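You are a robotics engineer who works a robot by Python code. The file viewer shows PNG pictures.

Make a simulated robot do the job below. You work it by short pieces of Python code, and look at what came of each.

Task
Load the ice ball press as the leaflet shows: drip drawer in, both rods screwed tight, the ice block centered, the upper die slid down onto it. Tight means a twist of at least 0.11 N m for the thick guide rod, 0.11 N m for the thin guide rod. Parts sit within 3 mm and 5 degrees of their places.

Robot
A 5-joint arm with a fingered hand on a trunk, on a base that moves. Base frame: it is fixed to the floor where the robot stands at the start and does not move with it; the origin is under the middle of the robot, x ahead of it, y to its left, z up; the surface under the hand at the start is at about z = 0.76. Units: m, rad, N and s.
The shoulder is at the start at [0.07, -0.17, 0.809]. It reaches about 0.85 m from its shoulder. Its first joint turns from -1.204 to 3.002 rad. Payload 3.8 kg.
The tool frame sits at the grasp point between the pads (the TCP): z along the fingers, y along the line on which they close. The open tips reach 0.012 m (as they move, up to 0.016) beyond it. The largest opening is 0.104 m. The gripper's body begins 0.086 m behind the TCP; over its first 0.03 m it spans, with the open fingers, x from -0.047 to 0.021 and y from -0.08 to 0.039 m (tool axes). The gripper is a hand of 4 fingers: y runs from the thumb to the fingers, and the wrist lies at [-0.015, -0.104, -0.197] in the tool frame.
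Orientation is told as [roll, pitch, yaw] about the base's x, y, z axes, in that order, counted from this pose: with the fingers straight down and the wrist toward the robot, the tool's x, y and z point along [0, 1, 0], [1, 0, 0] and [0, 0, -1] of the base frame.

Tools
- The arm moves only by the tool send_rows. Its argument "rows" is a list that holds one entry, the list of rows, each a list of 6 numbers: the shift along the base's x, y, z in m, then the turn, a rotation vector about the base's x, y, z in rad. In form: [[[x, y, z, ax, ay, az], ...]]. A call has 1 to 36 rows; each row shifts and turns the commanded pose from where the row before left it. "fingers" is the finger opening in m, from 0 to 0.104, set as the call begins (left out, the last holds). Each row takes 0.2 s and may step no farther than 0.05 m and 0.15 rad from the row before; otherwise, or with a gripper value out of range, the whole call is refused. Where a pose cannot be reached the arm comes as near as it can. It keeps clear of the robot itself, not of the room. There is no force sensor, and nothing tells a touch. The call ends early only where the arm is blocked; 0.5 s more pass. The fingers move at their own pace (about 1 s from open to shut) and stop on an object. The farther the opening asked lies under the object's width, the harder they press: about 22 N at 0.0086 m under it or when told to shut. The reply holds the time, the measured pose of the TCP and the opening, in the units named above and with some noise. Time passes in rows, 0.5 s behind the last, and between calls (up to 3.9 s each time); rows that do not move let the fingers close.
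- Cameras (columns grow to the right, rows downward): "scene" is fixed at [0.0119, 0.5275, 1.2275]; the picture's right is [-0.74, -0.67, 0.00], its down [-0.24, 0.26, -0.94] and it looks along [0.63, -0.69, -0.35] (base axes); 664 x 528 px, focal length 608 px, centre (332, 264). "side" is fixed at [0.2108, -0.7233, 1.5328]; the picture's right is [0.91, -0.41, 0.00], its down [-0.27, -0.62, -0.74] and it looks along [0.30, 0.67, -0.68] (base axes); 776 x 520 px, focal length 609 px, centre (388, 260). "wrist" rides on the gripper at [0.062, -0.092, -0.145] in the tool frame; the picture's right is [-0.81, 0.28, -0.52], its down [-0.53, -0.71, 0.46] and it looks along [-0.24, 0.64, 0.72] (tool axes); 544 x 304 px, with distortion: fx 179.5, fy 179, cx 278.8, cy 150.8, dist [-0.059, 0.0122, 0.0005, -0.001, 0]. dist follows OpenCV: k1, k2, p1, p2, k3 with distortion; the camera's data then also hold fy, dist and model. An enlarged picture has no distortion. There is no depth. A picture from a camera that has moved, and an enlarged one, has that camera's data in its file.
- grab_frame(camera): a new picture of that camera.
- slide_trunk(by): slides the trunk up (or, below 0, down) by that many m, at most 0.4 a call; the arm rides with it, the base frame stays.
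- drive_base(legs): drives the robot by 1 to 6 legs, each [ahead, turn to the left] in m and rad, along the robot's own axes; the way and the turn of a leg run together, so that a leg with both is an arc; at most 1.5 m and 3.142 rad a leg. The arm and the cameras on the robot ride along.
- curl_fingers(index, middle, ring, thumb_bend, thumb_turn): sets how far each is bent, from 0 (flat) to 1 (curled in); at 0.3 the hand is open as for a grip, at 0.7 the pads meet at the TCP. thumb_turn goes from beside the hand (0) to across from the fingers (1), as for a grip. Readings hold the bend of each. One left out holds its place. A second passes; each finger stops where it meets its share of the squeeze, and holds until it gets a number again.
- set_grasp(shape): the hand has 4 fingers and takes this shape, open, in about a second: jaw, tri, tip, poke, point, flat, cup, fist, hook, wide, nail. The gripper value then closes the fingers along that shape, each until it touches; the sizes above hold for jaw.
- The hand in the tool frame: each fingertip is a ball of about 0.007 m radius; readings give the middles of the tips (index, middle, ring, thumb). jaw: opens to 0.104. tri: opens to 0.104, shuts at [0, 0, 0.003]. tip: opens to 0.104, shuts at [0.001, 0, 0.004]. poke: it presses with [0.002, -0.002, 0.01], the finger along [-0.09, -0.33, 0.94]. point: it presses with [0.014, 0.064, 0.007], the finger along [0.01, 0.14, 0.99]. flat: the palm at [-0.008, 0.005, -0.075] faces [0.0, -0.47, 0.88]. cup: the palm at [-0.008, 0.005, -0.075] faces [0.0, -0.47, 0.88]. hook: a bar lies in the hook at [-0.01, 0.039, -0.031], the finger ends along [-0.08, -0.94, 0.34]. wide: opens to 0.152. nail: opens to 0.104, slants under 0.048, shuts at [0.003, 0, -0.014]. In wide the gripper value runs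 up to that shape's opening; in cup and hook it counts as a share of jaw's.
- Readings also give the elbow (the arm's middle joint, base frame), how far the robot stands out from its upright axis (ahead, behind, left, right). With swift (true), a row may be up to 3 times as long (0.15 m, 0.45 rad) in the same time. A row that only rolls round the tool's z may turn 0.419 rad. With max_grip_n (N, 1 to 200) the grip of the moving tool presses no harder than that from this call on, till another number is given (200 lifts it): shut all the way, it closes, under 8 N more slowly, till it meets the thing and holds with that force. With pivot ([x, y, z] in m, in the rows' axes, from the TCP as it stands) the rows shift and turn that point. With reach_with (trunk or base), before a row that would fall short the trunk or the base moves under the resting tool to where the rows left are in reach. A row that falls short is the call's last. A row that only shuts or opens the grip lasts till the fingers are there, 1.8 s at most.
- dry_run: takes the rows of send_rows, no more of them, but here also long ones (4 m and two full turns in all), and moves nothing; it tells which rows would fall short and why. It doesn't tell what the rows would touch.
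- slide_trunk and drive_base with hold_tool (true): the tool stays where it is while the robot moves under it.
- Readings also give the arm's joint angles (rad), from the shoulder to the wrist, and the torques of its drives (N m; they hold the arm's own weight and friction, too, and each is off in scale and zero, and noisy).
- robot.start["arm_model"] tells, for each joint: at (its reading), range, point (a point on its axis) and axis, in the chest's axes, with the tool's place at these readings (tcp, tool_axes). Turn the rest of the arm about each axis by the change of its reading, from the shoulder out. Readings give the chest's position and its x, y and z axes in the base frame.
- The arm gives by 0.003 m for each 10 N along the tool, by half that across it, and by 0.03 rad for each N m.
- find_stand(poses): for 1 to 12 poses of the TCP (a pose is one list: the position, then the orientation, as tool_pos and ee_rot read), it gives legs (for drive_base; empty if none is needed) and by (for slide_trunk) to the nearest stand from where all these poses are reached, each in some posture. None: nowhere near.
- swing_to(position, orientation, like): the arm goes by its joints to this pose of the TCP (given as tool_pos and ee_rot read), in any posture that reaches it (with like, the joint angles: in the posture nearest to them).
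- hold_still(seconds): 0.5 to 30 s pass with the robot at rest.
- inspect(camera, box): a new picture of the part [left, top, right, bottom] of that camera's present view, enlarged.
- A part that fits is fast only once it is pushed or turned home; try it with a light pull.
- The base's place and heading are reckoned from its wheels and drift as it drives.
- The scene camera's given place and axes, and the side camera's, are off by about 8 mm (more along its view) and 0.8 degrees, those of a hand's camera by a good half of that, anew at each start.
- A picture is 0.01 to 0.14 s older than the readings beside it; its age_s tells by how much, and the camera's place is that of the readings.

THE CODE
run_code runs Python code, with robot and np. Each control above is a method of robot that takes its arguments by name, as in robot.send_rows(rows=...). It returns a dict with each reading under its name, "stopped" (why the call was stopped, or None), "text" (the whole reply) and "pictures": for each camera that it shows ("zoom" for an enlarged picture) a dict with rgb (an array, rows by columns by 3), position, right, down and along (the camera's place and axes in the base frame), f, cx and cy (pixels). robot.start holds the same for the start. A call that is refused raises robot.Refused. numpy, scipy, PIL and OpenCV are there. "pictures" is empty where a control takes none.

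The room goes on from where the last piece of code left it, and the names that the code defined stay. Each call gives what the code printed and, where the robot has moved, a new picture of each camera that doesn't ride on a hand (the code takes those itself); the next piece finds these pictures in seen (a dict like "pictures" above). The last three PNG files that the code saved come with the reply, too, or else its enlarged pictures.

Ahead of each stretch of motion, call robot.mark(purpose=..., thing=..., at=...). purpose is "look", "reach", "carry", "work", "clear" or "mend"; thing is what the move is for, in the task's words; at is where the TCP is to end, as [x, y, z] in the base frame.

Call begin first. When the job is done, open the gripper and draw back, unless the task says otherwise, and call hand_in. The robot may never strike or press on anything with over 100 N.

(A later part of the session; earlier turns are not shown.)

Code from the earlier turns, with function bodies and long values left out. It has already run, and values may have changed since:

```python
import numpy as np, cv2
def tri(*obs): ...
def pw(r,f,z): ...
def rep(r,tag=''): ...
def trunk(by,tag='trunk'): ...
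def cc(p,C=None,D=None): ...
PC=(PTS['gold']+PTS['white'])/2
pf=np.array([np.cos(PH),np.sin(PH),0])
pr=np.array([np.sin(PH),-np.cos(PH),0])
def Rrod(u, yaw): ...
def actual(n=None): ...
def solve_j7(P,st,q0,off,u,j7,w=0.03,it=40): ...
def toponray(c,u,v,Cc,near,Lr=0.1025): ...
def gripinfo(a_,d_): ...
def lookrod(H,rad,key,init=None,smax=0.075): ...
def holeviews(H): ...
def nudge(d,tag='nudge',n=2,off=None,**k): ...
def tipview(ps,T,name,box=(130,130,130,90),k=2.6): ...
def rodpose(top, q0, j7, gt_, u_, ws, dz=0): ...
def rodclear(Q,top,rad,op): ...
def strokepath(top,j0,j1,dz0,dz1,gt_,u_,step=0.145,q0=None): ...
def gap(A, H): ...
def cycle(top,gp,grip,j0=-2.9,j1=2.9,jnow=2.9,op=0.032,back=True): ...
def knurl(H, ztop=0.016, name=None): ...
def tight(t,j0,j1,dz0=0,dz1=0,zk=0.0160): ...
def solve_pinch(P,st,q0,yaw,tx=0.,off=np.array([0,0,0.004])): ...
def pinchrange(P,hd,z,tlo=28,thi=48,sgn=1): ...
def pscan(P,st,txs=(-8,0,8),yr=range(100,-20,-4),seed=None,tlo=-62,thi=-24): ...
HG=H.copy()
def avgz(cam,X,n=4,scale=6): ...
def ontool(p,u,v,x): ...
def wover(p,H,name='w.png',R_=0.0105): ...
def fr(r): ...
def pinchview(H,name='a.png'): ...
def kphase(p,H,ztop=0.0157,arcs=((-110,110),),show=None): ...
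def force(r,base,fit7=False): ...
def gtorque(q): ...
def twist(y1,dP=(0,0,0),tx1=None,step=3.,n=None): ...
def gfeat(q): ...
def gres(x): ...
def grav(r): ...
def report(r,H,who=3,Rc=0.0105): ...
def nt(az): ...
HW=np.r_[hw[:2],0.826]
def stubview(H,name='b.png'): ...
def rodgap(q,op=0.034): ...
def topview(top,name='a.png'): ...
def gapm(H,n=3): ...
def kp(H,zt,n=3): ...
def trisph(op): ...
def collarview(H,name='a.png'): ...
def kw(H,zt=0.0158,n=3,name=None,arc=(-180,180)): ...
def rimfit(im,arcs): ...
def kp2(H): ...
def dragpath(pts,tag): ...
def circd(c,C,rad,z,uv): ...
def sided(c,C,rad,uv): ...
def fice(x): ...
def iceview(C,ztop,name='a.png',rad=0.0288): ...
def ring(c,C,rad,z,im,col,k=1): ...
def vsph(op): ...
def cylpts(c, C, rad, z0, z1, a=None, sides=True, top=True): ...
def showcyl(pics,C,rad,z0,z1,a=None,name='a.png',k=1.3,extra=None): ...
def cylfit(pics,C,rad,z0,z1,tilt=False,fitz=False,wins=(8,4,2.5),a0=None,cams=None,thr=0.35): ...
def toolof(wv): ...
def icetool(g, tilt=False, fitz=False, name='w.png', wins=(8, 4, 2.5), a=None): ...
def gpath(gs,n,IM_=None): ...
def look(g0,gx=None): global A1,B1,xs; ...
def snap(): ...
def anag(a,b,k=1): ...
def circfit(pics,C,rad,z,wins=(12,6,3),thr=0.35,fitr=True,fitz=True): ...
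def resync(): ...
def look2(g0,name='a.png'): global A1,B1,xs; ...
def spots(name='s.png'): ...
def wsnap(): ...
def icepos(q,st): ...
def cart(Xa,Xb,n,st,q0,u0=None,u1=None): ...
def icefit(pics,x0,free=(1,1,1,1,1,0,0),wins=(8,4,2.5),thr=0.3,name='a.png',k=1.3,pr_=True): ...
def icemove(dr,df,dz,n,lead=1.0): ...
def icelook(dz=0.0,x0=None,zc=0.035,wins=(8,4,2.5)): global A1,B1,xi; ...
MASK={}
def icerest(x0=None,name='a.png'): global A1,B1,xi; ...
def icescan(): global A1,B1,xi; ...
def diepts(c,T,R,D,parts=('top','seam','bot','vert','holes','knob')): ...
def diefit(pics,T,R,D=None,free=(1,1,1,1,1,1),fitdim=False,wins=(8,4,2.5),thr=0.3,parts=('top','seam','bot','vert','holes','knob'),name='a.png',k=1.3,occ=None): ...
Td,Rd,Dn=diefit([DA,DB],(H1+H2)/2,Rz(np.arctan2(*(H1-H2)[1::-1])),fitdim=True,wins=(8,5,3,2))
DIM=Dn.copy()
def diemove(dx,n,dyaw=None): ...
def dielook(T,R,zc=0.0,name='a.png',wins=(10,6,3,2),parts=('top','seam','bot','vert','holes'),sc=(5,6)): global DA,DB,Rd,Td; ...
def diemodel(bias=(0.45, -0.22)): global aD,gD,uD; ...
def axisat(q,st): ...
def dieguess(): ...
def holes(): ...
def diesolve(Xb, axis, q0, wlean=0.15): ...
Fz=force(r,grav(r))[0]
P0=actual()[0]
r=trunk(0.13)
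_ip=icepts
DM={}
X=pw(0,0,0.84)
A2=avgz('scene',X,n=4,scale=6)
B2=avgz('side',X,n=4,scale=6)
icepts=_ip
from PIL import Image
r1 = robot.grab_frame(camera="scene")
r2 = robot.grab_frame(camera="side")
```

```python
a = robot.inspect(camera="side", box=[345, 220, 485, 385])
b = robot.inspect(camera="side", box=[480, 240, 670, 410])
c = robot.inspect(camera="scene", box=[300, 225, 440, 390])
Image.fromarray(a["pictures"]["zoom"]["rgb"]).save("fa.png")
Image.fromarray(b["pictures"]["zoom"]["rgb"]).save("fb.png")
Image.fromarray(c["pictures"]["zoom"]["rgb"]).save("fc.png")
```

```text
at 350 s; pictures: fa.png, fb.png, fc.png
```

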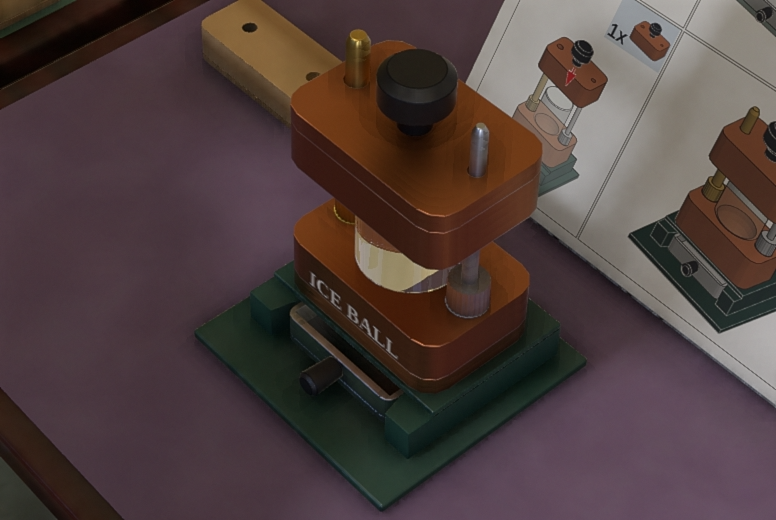

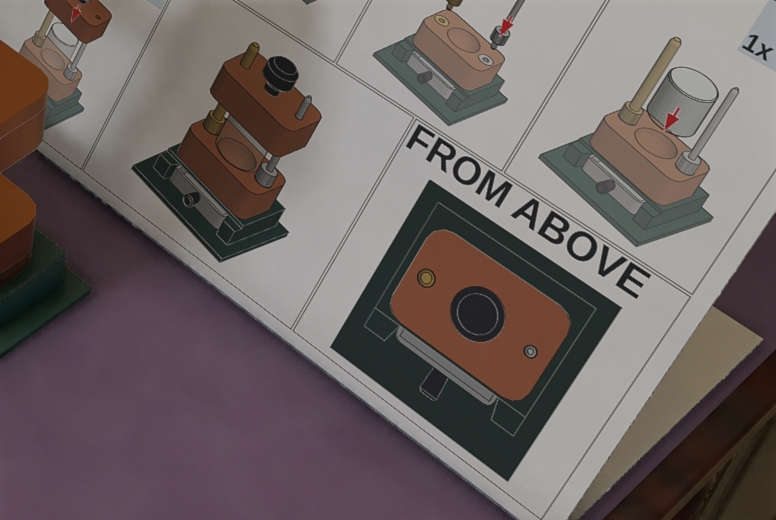

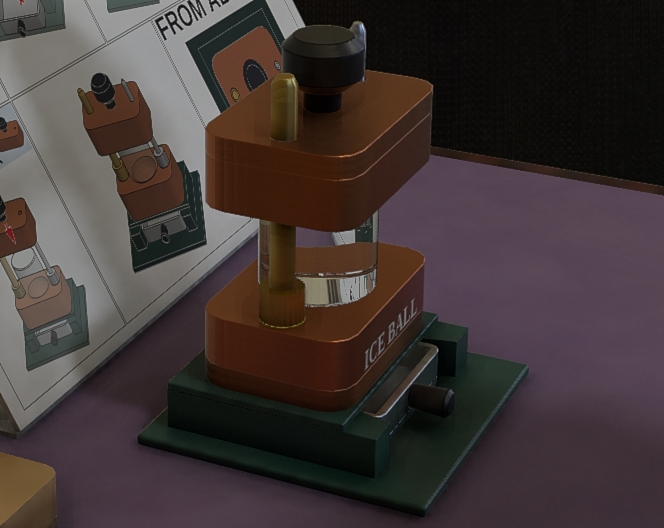

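```python
a = robot.inspect(camera="side", box=[365, 305, 435, 370])
b = robot.inspect(camera="side", box=[560, 335, 630, 395])
c = robot.inspect(camera="scene", box=[360, 315, 425, 375])
for n_, r_ in (("fa",a),("fb",b),("fc",c)):
    Image.fromarray(r_["pictures"]["zoom"]["rgb"]).save(n_+".png")
    p=r_["pictures"]["zoom"]; print(n_, p["rgb"].shape, p["f"], p["cx"], p["cy"])
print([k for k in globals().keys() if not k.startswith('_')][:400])
```

```text
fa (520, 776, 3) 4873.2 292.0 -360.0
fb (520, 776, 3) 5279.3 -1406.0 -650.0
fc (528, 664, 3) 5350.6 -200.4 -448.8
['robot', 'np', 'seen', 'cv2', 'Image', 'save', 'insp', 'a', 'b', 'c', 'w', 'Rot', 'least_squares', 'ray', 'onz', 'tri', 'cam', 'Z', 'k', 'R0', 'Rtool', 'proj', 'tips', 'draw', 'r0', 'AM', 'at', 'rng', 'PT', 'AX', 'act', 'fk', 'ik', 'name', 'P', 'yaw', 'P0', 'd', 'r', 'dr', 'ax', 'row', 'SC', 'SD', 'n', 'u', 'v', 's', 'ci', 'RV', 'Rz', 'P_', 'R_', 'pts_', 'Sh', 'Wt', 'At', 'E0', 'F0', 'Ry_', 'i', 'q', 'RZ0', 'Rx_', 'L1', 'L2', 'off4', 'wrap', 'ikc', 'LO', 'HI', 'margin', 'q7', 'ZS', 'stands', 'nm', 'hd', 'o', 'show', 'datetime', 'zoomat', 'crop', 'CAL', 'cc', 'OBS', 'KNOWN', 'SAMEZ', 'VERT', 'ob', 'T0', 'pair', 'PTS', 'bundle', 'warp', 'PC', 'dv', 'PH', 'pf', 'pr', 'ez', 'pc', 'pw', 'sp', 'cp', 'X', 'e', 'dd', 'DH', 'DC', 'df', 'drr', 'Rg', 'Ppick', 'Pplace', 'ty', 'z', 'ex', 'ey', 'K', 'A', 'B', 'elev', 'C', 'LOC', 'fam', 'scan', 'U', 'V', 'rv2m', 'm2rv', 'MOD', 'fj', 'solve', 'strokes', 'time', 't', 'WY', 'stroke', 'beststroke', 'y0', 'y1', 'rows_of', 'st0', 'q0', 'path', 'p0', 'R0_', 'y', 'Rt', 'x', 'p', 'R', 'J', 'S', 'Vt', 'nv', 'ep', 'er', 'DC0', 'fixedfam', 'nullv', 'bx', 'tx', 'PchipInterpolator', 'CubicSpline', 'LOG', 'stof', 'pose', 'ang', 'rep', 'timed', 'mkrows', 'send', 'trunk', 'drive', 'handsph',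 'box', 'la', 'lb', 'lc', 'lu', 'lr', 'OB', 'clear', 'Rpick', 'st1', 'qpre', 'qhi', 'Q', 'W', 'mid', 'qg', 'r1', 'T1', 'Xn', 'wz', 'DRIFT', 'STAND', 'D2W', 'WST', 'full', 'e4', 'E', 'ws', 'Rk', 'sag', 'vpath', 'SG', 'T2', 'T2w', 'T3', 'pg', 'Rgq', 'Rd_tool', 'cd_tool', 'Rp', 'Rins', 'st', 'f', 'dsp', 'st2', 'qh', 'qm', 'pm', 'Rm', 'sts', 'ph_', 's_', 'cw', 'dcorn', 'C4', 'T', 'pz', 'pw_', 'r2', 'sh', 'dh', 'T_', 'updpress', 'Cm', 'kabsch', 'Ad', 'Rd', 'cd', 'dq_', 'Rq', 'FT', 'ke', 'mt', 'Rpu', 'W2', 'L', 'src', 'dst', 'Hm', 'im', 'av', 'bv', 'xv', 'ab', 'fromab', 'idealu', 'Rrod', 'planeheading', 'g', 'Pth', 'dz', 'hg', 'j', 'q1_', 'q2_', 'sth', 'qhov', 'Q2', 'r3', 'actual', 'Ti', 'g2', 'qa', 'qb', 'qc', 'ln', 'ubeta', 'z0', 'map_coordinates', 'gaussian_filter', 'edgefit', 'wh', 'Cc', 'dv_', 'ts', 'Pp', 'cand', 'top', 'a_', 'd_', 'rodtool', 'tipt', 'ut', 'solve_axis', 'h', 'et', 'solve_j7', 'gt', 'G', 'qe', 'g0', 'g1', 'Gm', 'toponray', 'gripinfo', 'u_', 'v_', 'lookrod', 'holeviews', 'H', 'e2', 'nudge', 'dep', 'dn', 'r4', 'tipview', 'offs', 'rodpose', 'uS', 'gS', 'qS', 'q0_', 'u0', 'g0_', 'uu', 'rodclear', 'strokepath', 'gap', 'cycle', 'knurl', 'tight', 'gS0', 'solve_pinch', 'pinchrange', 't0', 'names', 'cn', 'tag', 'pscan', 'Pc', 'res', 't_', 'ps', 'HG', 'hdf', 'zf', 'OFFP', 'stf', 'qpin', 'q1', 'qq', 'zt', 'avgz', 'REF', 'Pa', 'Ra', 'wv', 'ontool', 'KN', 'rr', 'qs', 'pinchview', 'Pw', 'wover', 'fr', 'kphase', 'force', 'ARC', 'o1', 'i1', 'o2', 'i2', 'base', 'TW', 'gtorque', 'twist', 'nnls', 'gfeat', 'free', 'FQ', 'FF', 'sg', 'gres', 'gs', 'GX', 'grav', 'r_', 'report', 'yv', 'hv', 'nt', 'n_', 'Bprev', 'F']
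at 350 s; pictures: fa.png, fb.png, fc.png
```

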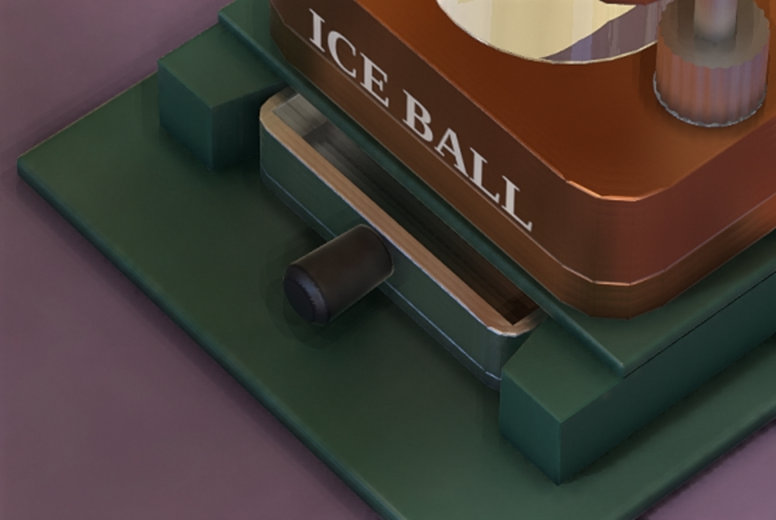

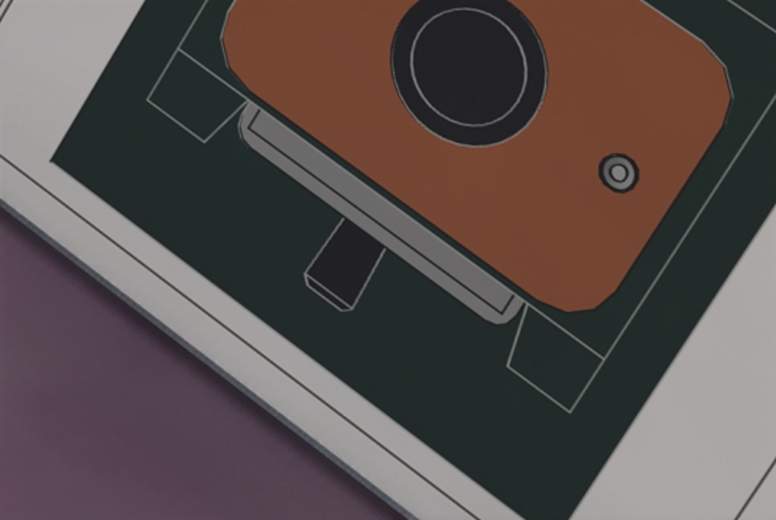

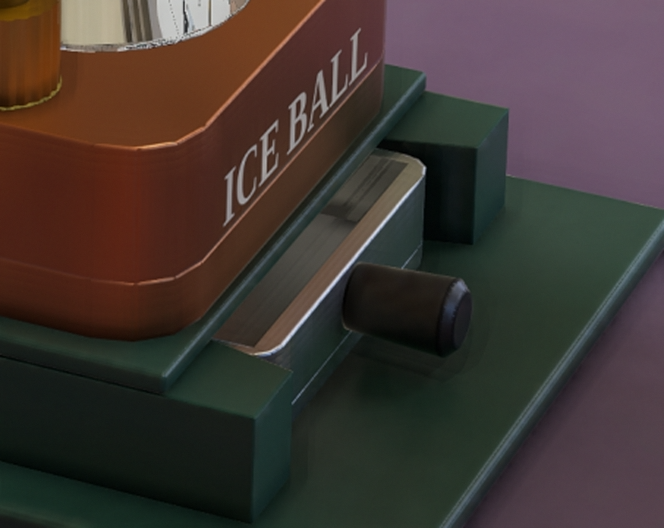

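```python
import inspect as _ins
def avgbox(camn, box_, n=5):
    ps_=[robot.inspect(camera=camn, box=box_)["pictures"]["zoom"] for _ in range(n)]
    p_=dict(ps_[0]); p_["rgb"]=np.mean([q_["rgb"].astype(float) for q_ in ps_],0).round().astype(np.uint8); return p_
FS=avgbox("side",[365,305,435,370]); FC=avgbox("scene",[360,315,425,375]); FL=avgbox("side",[550,295,665,400])
def gam(p_,nm_,g_=0.55):
    im_=((p_["rgb"]/255.)**g_*255).astype(np.uint8)
    im_=cv2.resize(im_,None,fx=2,fy=2,interpolation=cv2.INTER_CUBIC)
    Image.fromarray(im_).save(nm_)
gam(FS,"fa.png"); gam(FC,"fc.png"); gam(FL,"fb.png")
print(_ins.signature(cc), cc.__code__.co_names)
```

```text
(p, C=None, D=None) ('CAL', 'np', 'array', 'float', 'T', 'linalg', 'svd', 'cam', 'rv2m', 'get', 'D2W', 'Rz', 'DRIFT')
at 350 s; pictures: fa.png, fc.png, fb.png
```

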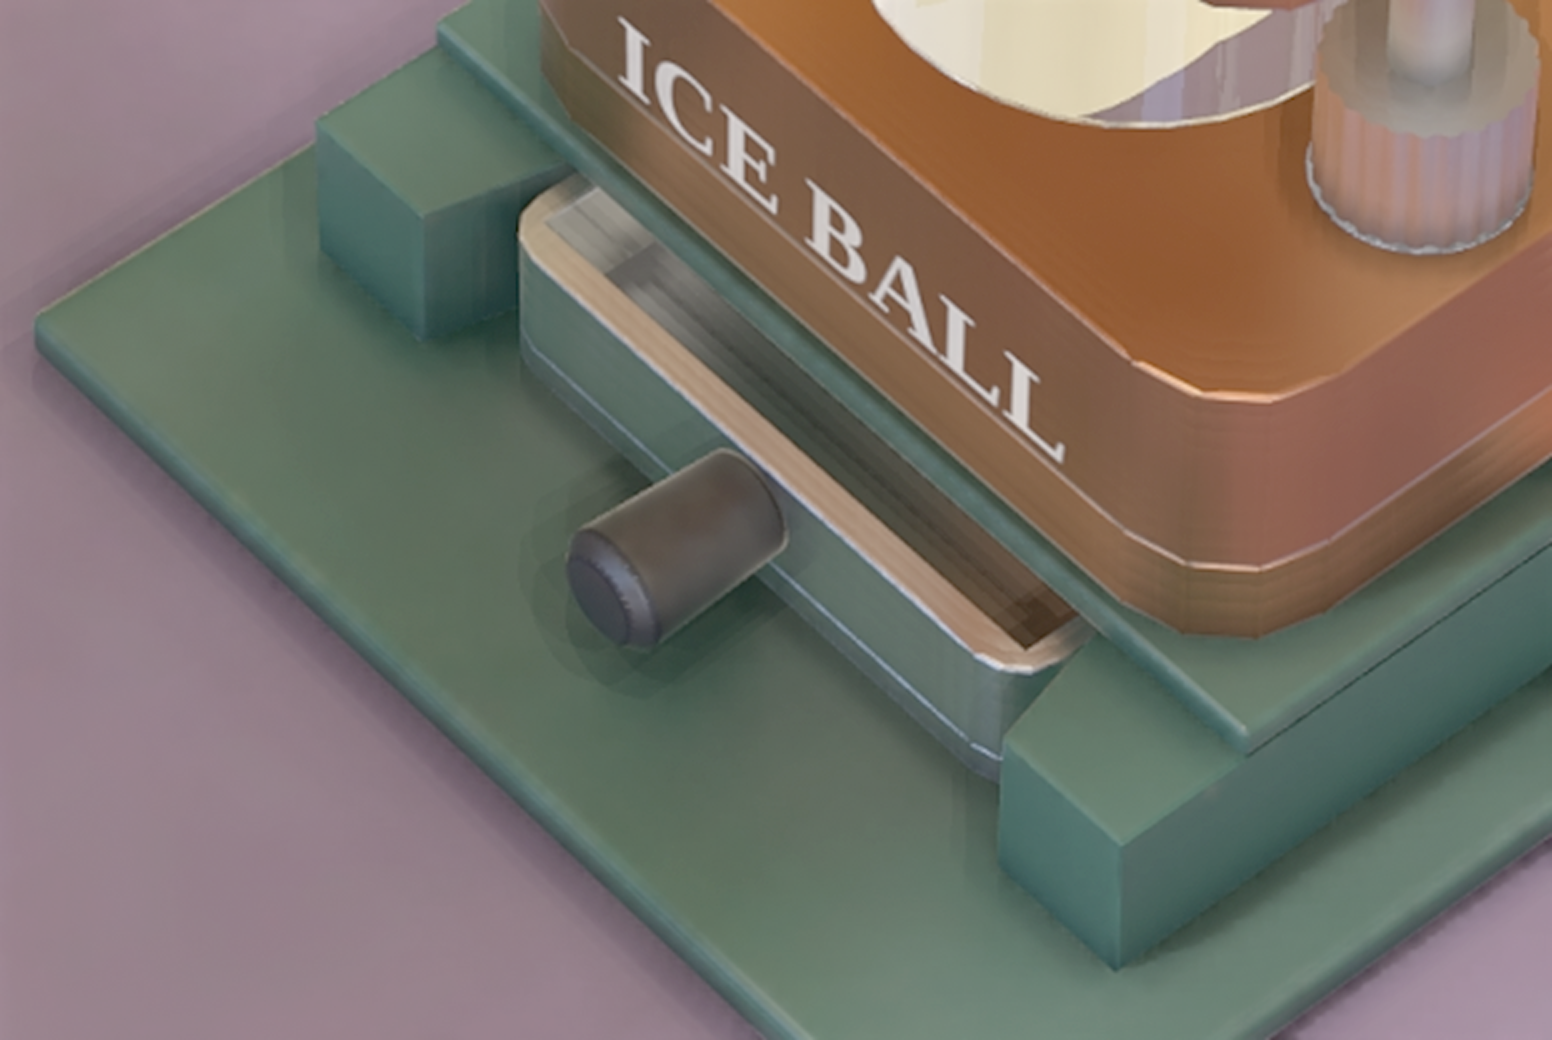

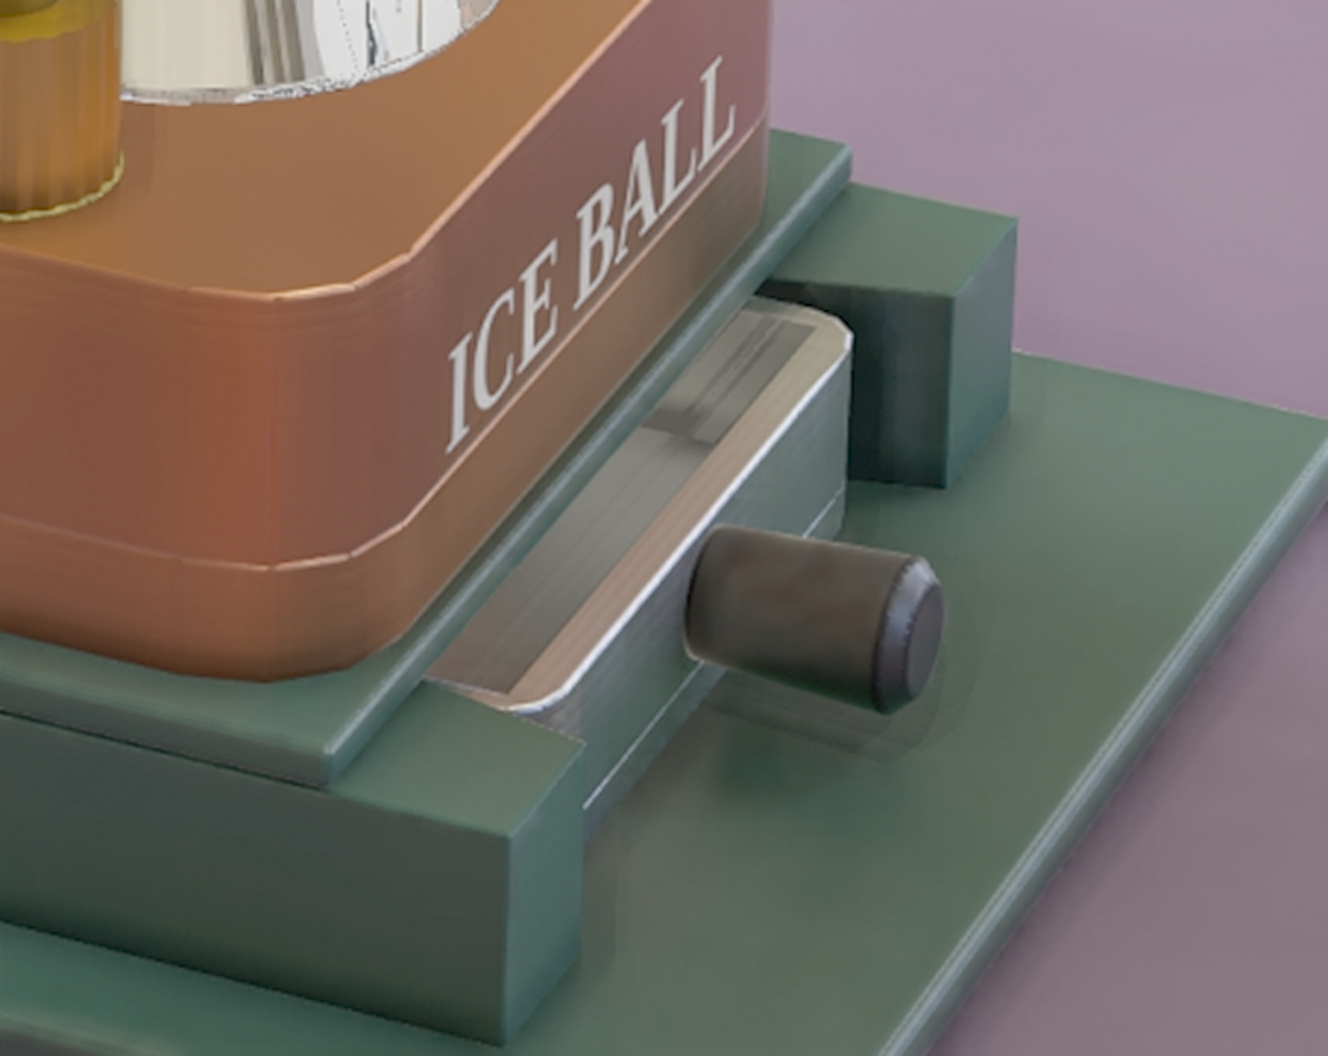

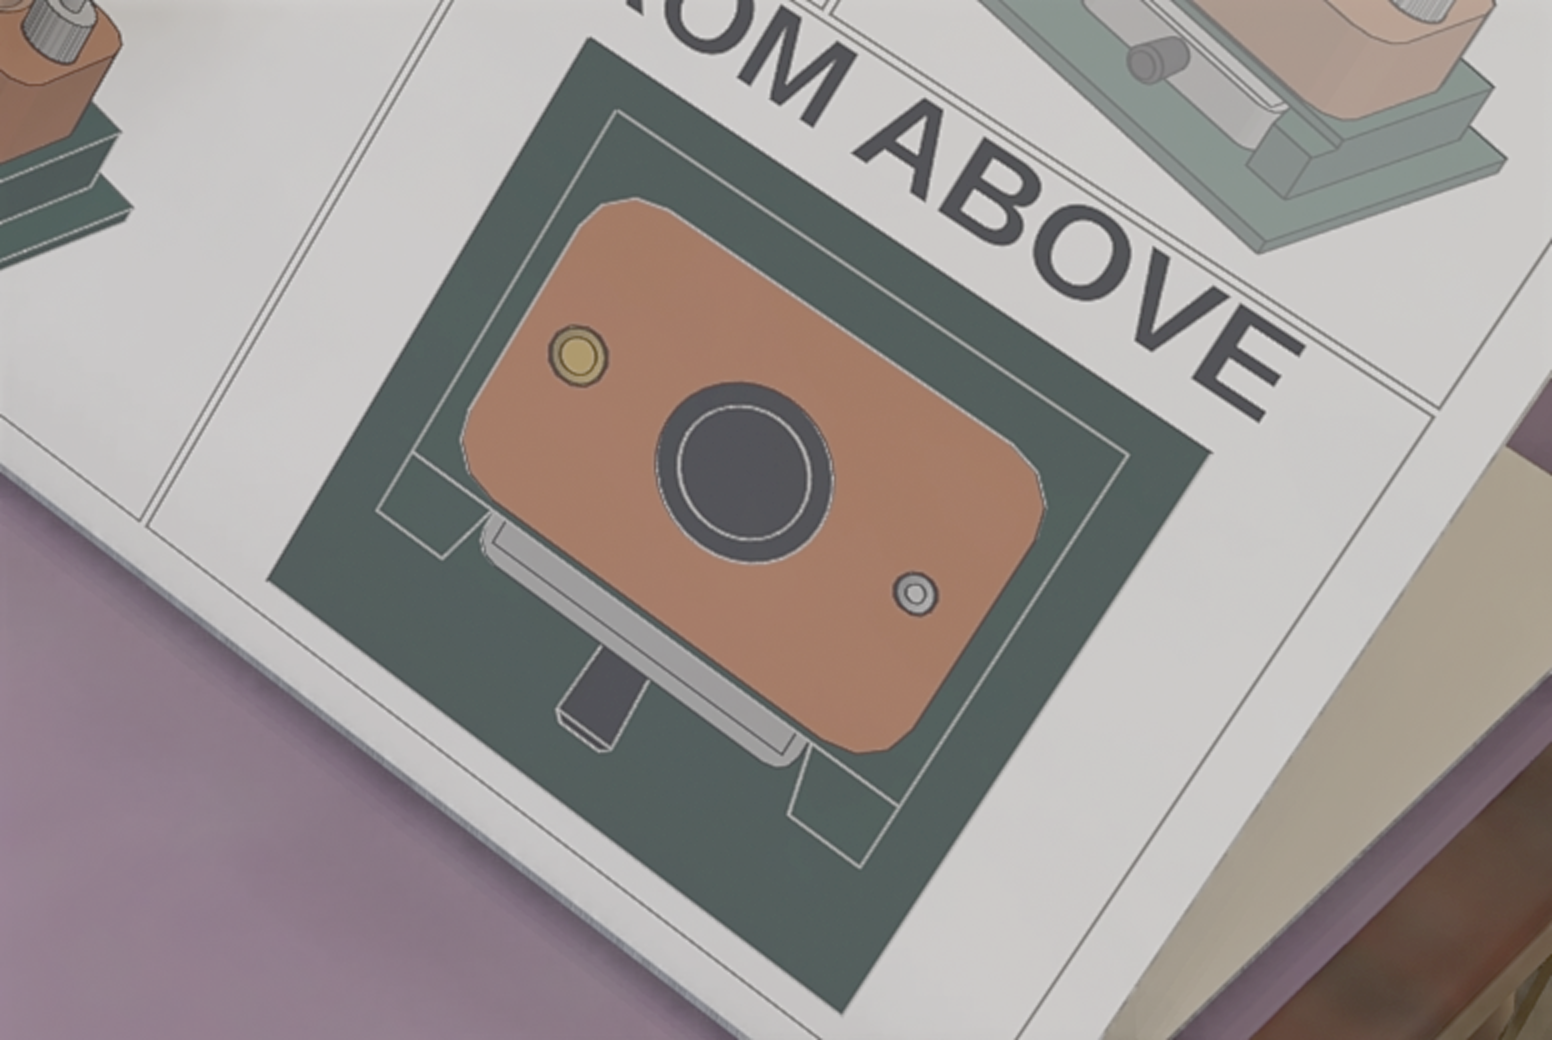

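```python
pS=cc(FS); pC=cc(FC)
pairs_={ # side px (2x), scene px (2x)
 "cheekL_out_top":((318,122),(510,836)),
 "cheekL_in_top":((424,217),(584,741)),
 "cheekR_in_top":((1006,744),(951,296)),
 "cheekR_out_top":((1122,846),(1017,218)),
 "cheekR_in_bot":((999,862),(946,488)),
 "houseL":((437,45),(327,787)),
 "houseR":((1248,755),(851,180)),
 "innerL":((545,226),(508,695)),
 "innerR":((1027,648),(814,327)),
 "knob":((598,600),(925,642)),
}
XX={}
for k_,(a_,b_) in pairs_.items():
    o_=tri((pS,a_[0]/2-.25,a_[1]/2-.25),(pC,b_[0]/2-.25,b_[1]/2-.25))
    XX[k_]=np.array(o_[0] if isinstance(o_,tuple) else o_)
    d_=XX[k_]-PC
    print(k_, "fwd %.1f right %.1f z %.1f"%(d_@pf*1e3,d_@pr*1e3,XX[k_][2]*1e3), o_[1] if isinstance(o_,tuple) else "")
# leaflet: homography from housing/cheek corners
srcL=np.float32([(377,511),(860,867),(1129,455),(617,111)])
wid=np.linalg.norm(XX["cheekL_out_top"]-XX["cheekR_out_top"])*1e3
print("width",wid)
Hh_=cv2.getPerspectiveTransform(srcL,np.float32([(-wid/2,0),(wid/2,0),(wid/2,100),(-wid/2,100)]))
Lp={"houseL":(413,453),"houseR":(900,805),"innerL":(492,543),"innerR":(783,755),"knob":(580,738),"gold":(578,356),"steel":(916,593),"ctr":(744,472),"plateFL":(267,579),"plateFR":(842,1014),"cheekLin":(442,558),"cheekRin":(788,814)}
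for k_,v_ in Lp.items(): print(k_, cv2.perspectiveTransform(np.float32([[v_]]),Hh_)[0,0].round(1))
```

```text
Traceback (most recent call last):
  File "code229", line 1, in <module>
    pS=cc(FS); pC=cc(FC)
  File "code33", line 6, in cc
    c=(C or CAL)[p['cam']];B=np.array([p['right'],p['down'],p['along']],float).T
                 ~^^^^^^^
KeyError: 'cam'
at 350 s; pictures: none, as the robot has not moved
```

```python
FS["cam"]="side"; FC["cam"]="scene"
pS=cc(FS); pC=cc(FC)
pairs_={ # side px (2x), scene px (2x)
 "cheekL_out_top":((318,122),(510,836)),
 "cheekL_in_top":((424,217),(584,741)),
 "cheekR_in_top":((1006,744),(951,296)),
 "cheekR_out_top":((1122,846),(1017,218)),
 "cheekR_in_bot":((999,862),(946,488)),
 "houseL":((437,45),(327,787)),
 "houseR":((1248,755),(851,180)),
 "innerL":((545,226),(508,695)),
 "innerR":((1027,648),(814,327)),
 "knob":((598,600),(925,642)),
}
XX={}
for k_,(a_,b_) in pairs_.items():
    o_=tri((pS,a_[0]/2-.25,a_[1]/2-.25),(pC,b_[0]/2-.25,b_[1]/2-.25))
    XX[k_]=np.array(o_[0] if isinstance(o_,tuple) else o_)
    d_=XX[k_]-PC
    print(k_, "fwd %.1f right %.1f z %.1f"%(d_@pf*1e3,d_@pr*1e3,XX[k_][2]*1e3), o_[1] if isinstance(o_,tuple) else "")
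srcL=np.float32([(377,511),(860,867),(1129,455),(617,111)])
wid=np.linalg.norm(XX["cheekL_out_top"]-XX["cheekR_out_top"])*1e3
print("width",wid)
Hh_=cv2.getPerspectiveTransform(srcL,np.float32([(-wid/2,0),(wid/2,0),(wid/2,100),(-wid/2,100)]))
Lp={"houseL":(413,453),"houseR":(900,805),"innerL":(492,543),"innerR":(783,755),"knob":(580,738),"gold":(578,356),"steel":(916,593),"ctr":(744,472),"plateFL":(267,579),"plateFR":(842,1014),"cheekLin":(442,558),"cheekRin":(788,814)}
for k_,v_ in Lp.items(): print(k_, cv2.perspectiveTransform(np.float32([[v_]]),Hh_)[0,0].round(1))
```

```text
cheekL_out_top fwd -55.8 right -61.6 z 785.2 [np.float64(0.1), np.float64(0.1)]
cheekL_in_top fwd -55.5 right -44.4 z 785.1 [np.float64(0.2), np.float64(0.2)]
cheekR_in_top fwd -55.6 right 45.2 z 784.8 [np.float64(0.2), np.float64(0.2)]
cheekR_out_top fwd -55.7 right 62.0 z 785.1 [np.float64(0.1), np.float64(0.1)]
cheekR_in_bot fwd -55.8 right 44.9 z 765.7 [np.float64(0.1), np.float64(0.1)]
houseL fwd -39.6 right -61.6 z 785.7 [np.float64(0.1), np.float64(0.1)]
houseR fwd -39.4 right 62.1 z 785.5 [np.float64(0.2), np.float64(0.2)]
innerL fwd -45.7 right -36.8 z 783.1 [np.float64(0.2), np.float64(0.2)]
innerR fwd -45.4 right 36.9 z 783.4 [np.float64(0.0), np.float64(0.0)]
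knob fwd -69.7 right -0.0 z 775.8 [np.float64(0.1), np.float64(0.1)]
width 123.6119924446511
houseL [-61.6  15. ]
houseR [61.7 15.4]
innerL [-37.    9.3]
innerR [37.   9.4]
knob [  0.3 -13.5]
gold [-42.   52.8]
steel [41.8 52.9]
ctr [-0.1 52.9]
plateFL [-74.9 -27. ]
plateFR [ 74.6 -27.1]
cheekLin [-44.5   0.2]
cheekRin [44.2 -0. ]
at 350 s; pictures: none, as the robot has not moved
```

Request:
hand_in()

```text
Handed in.
```

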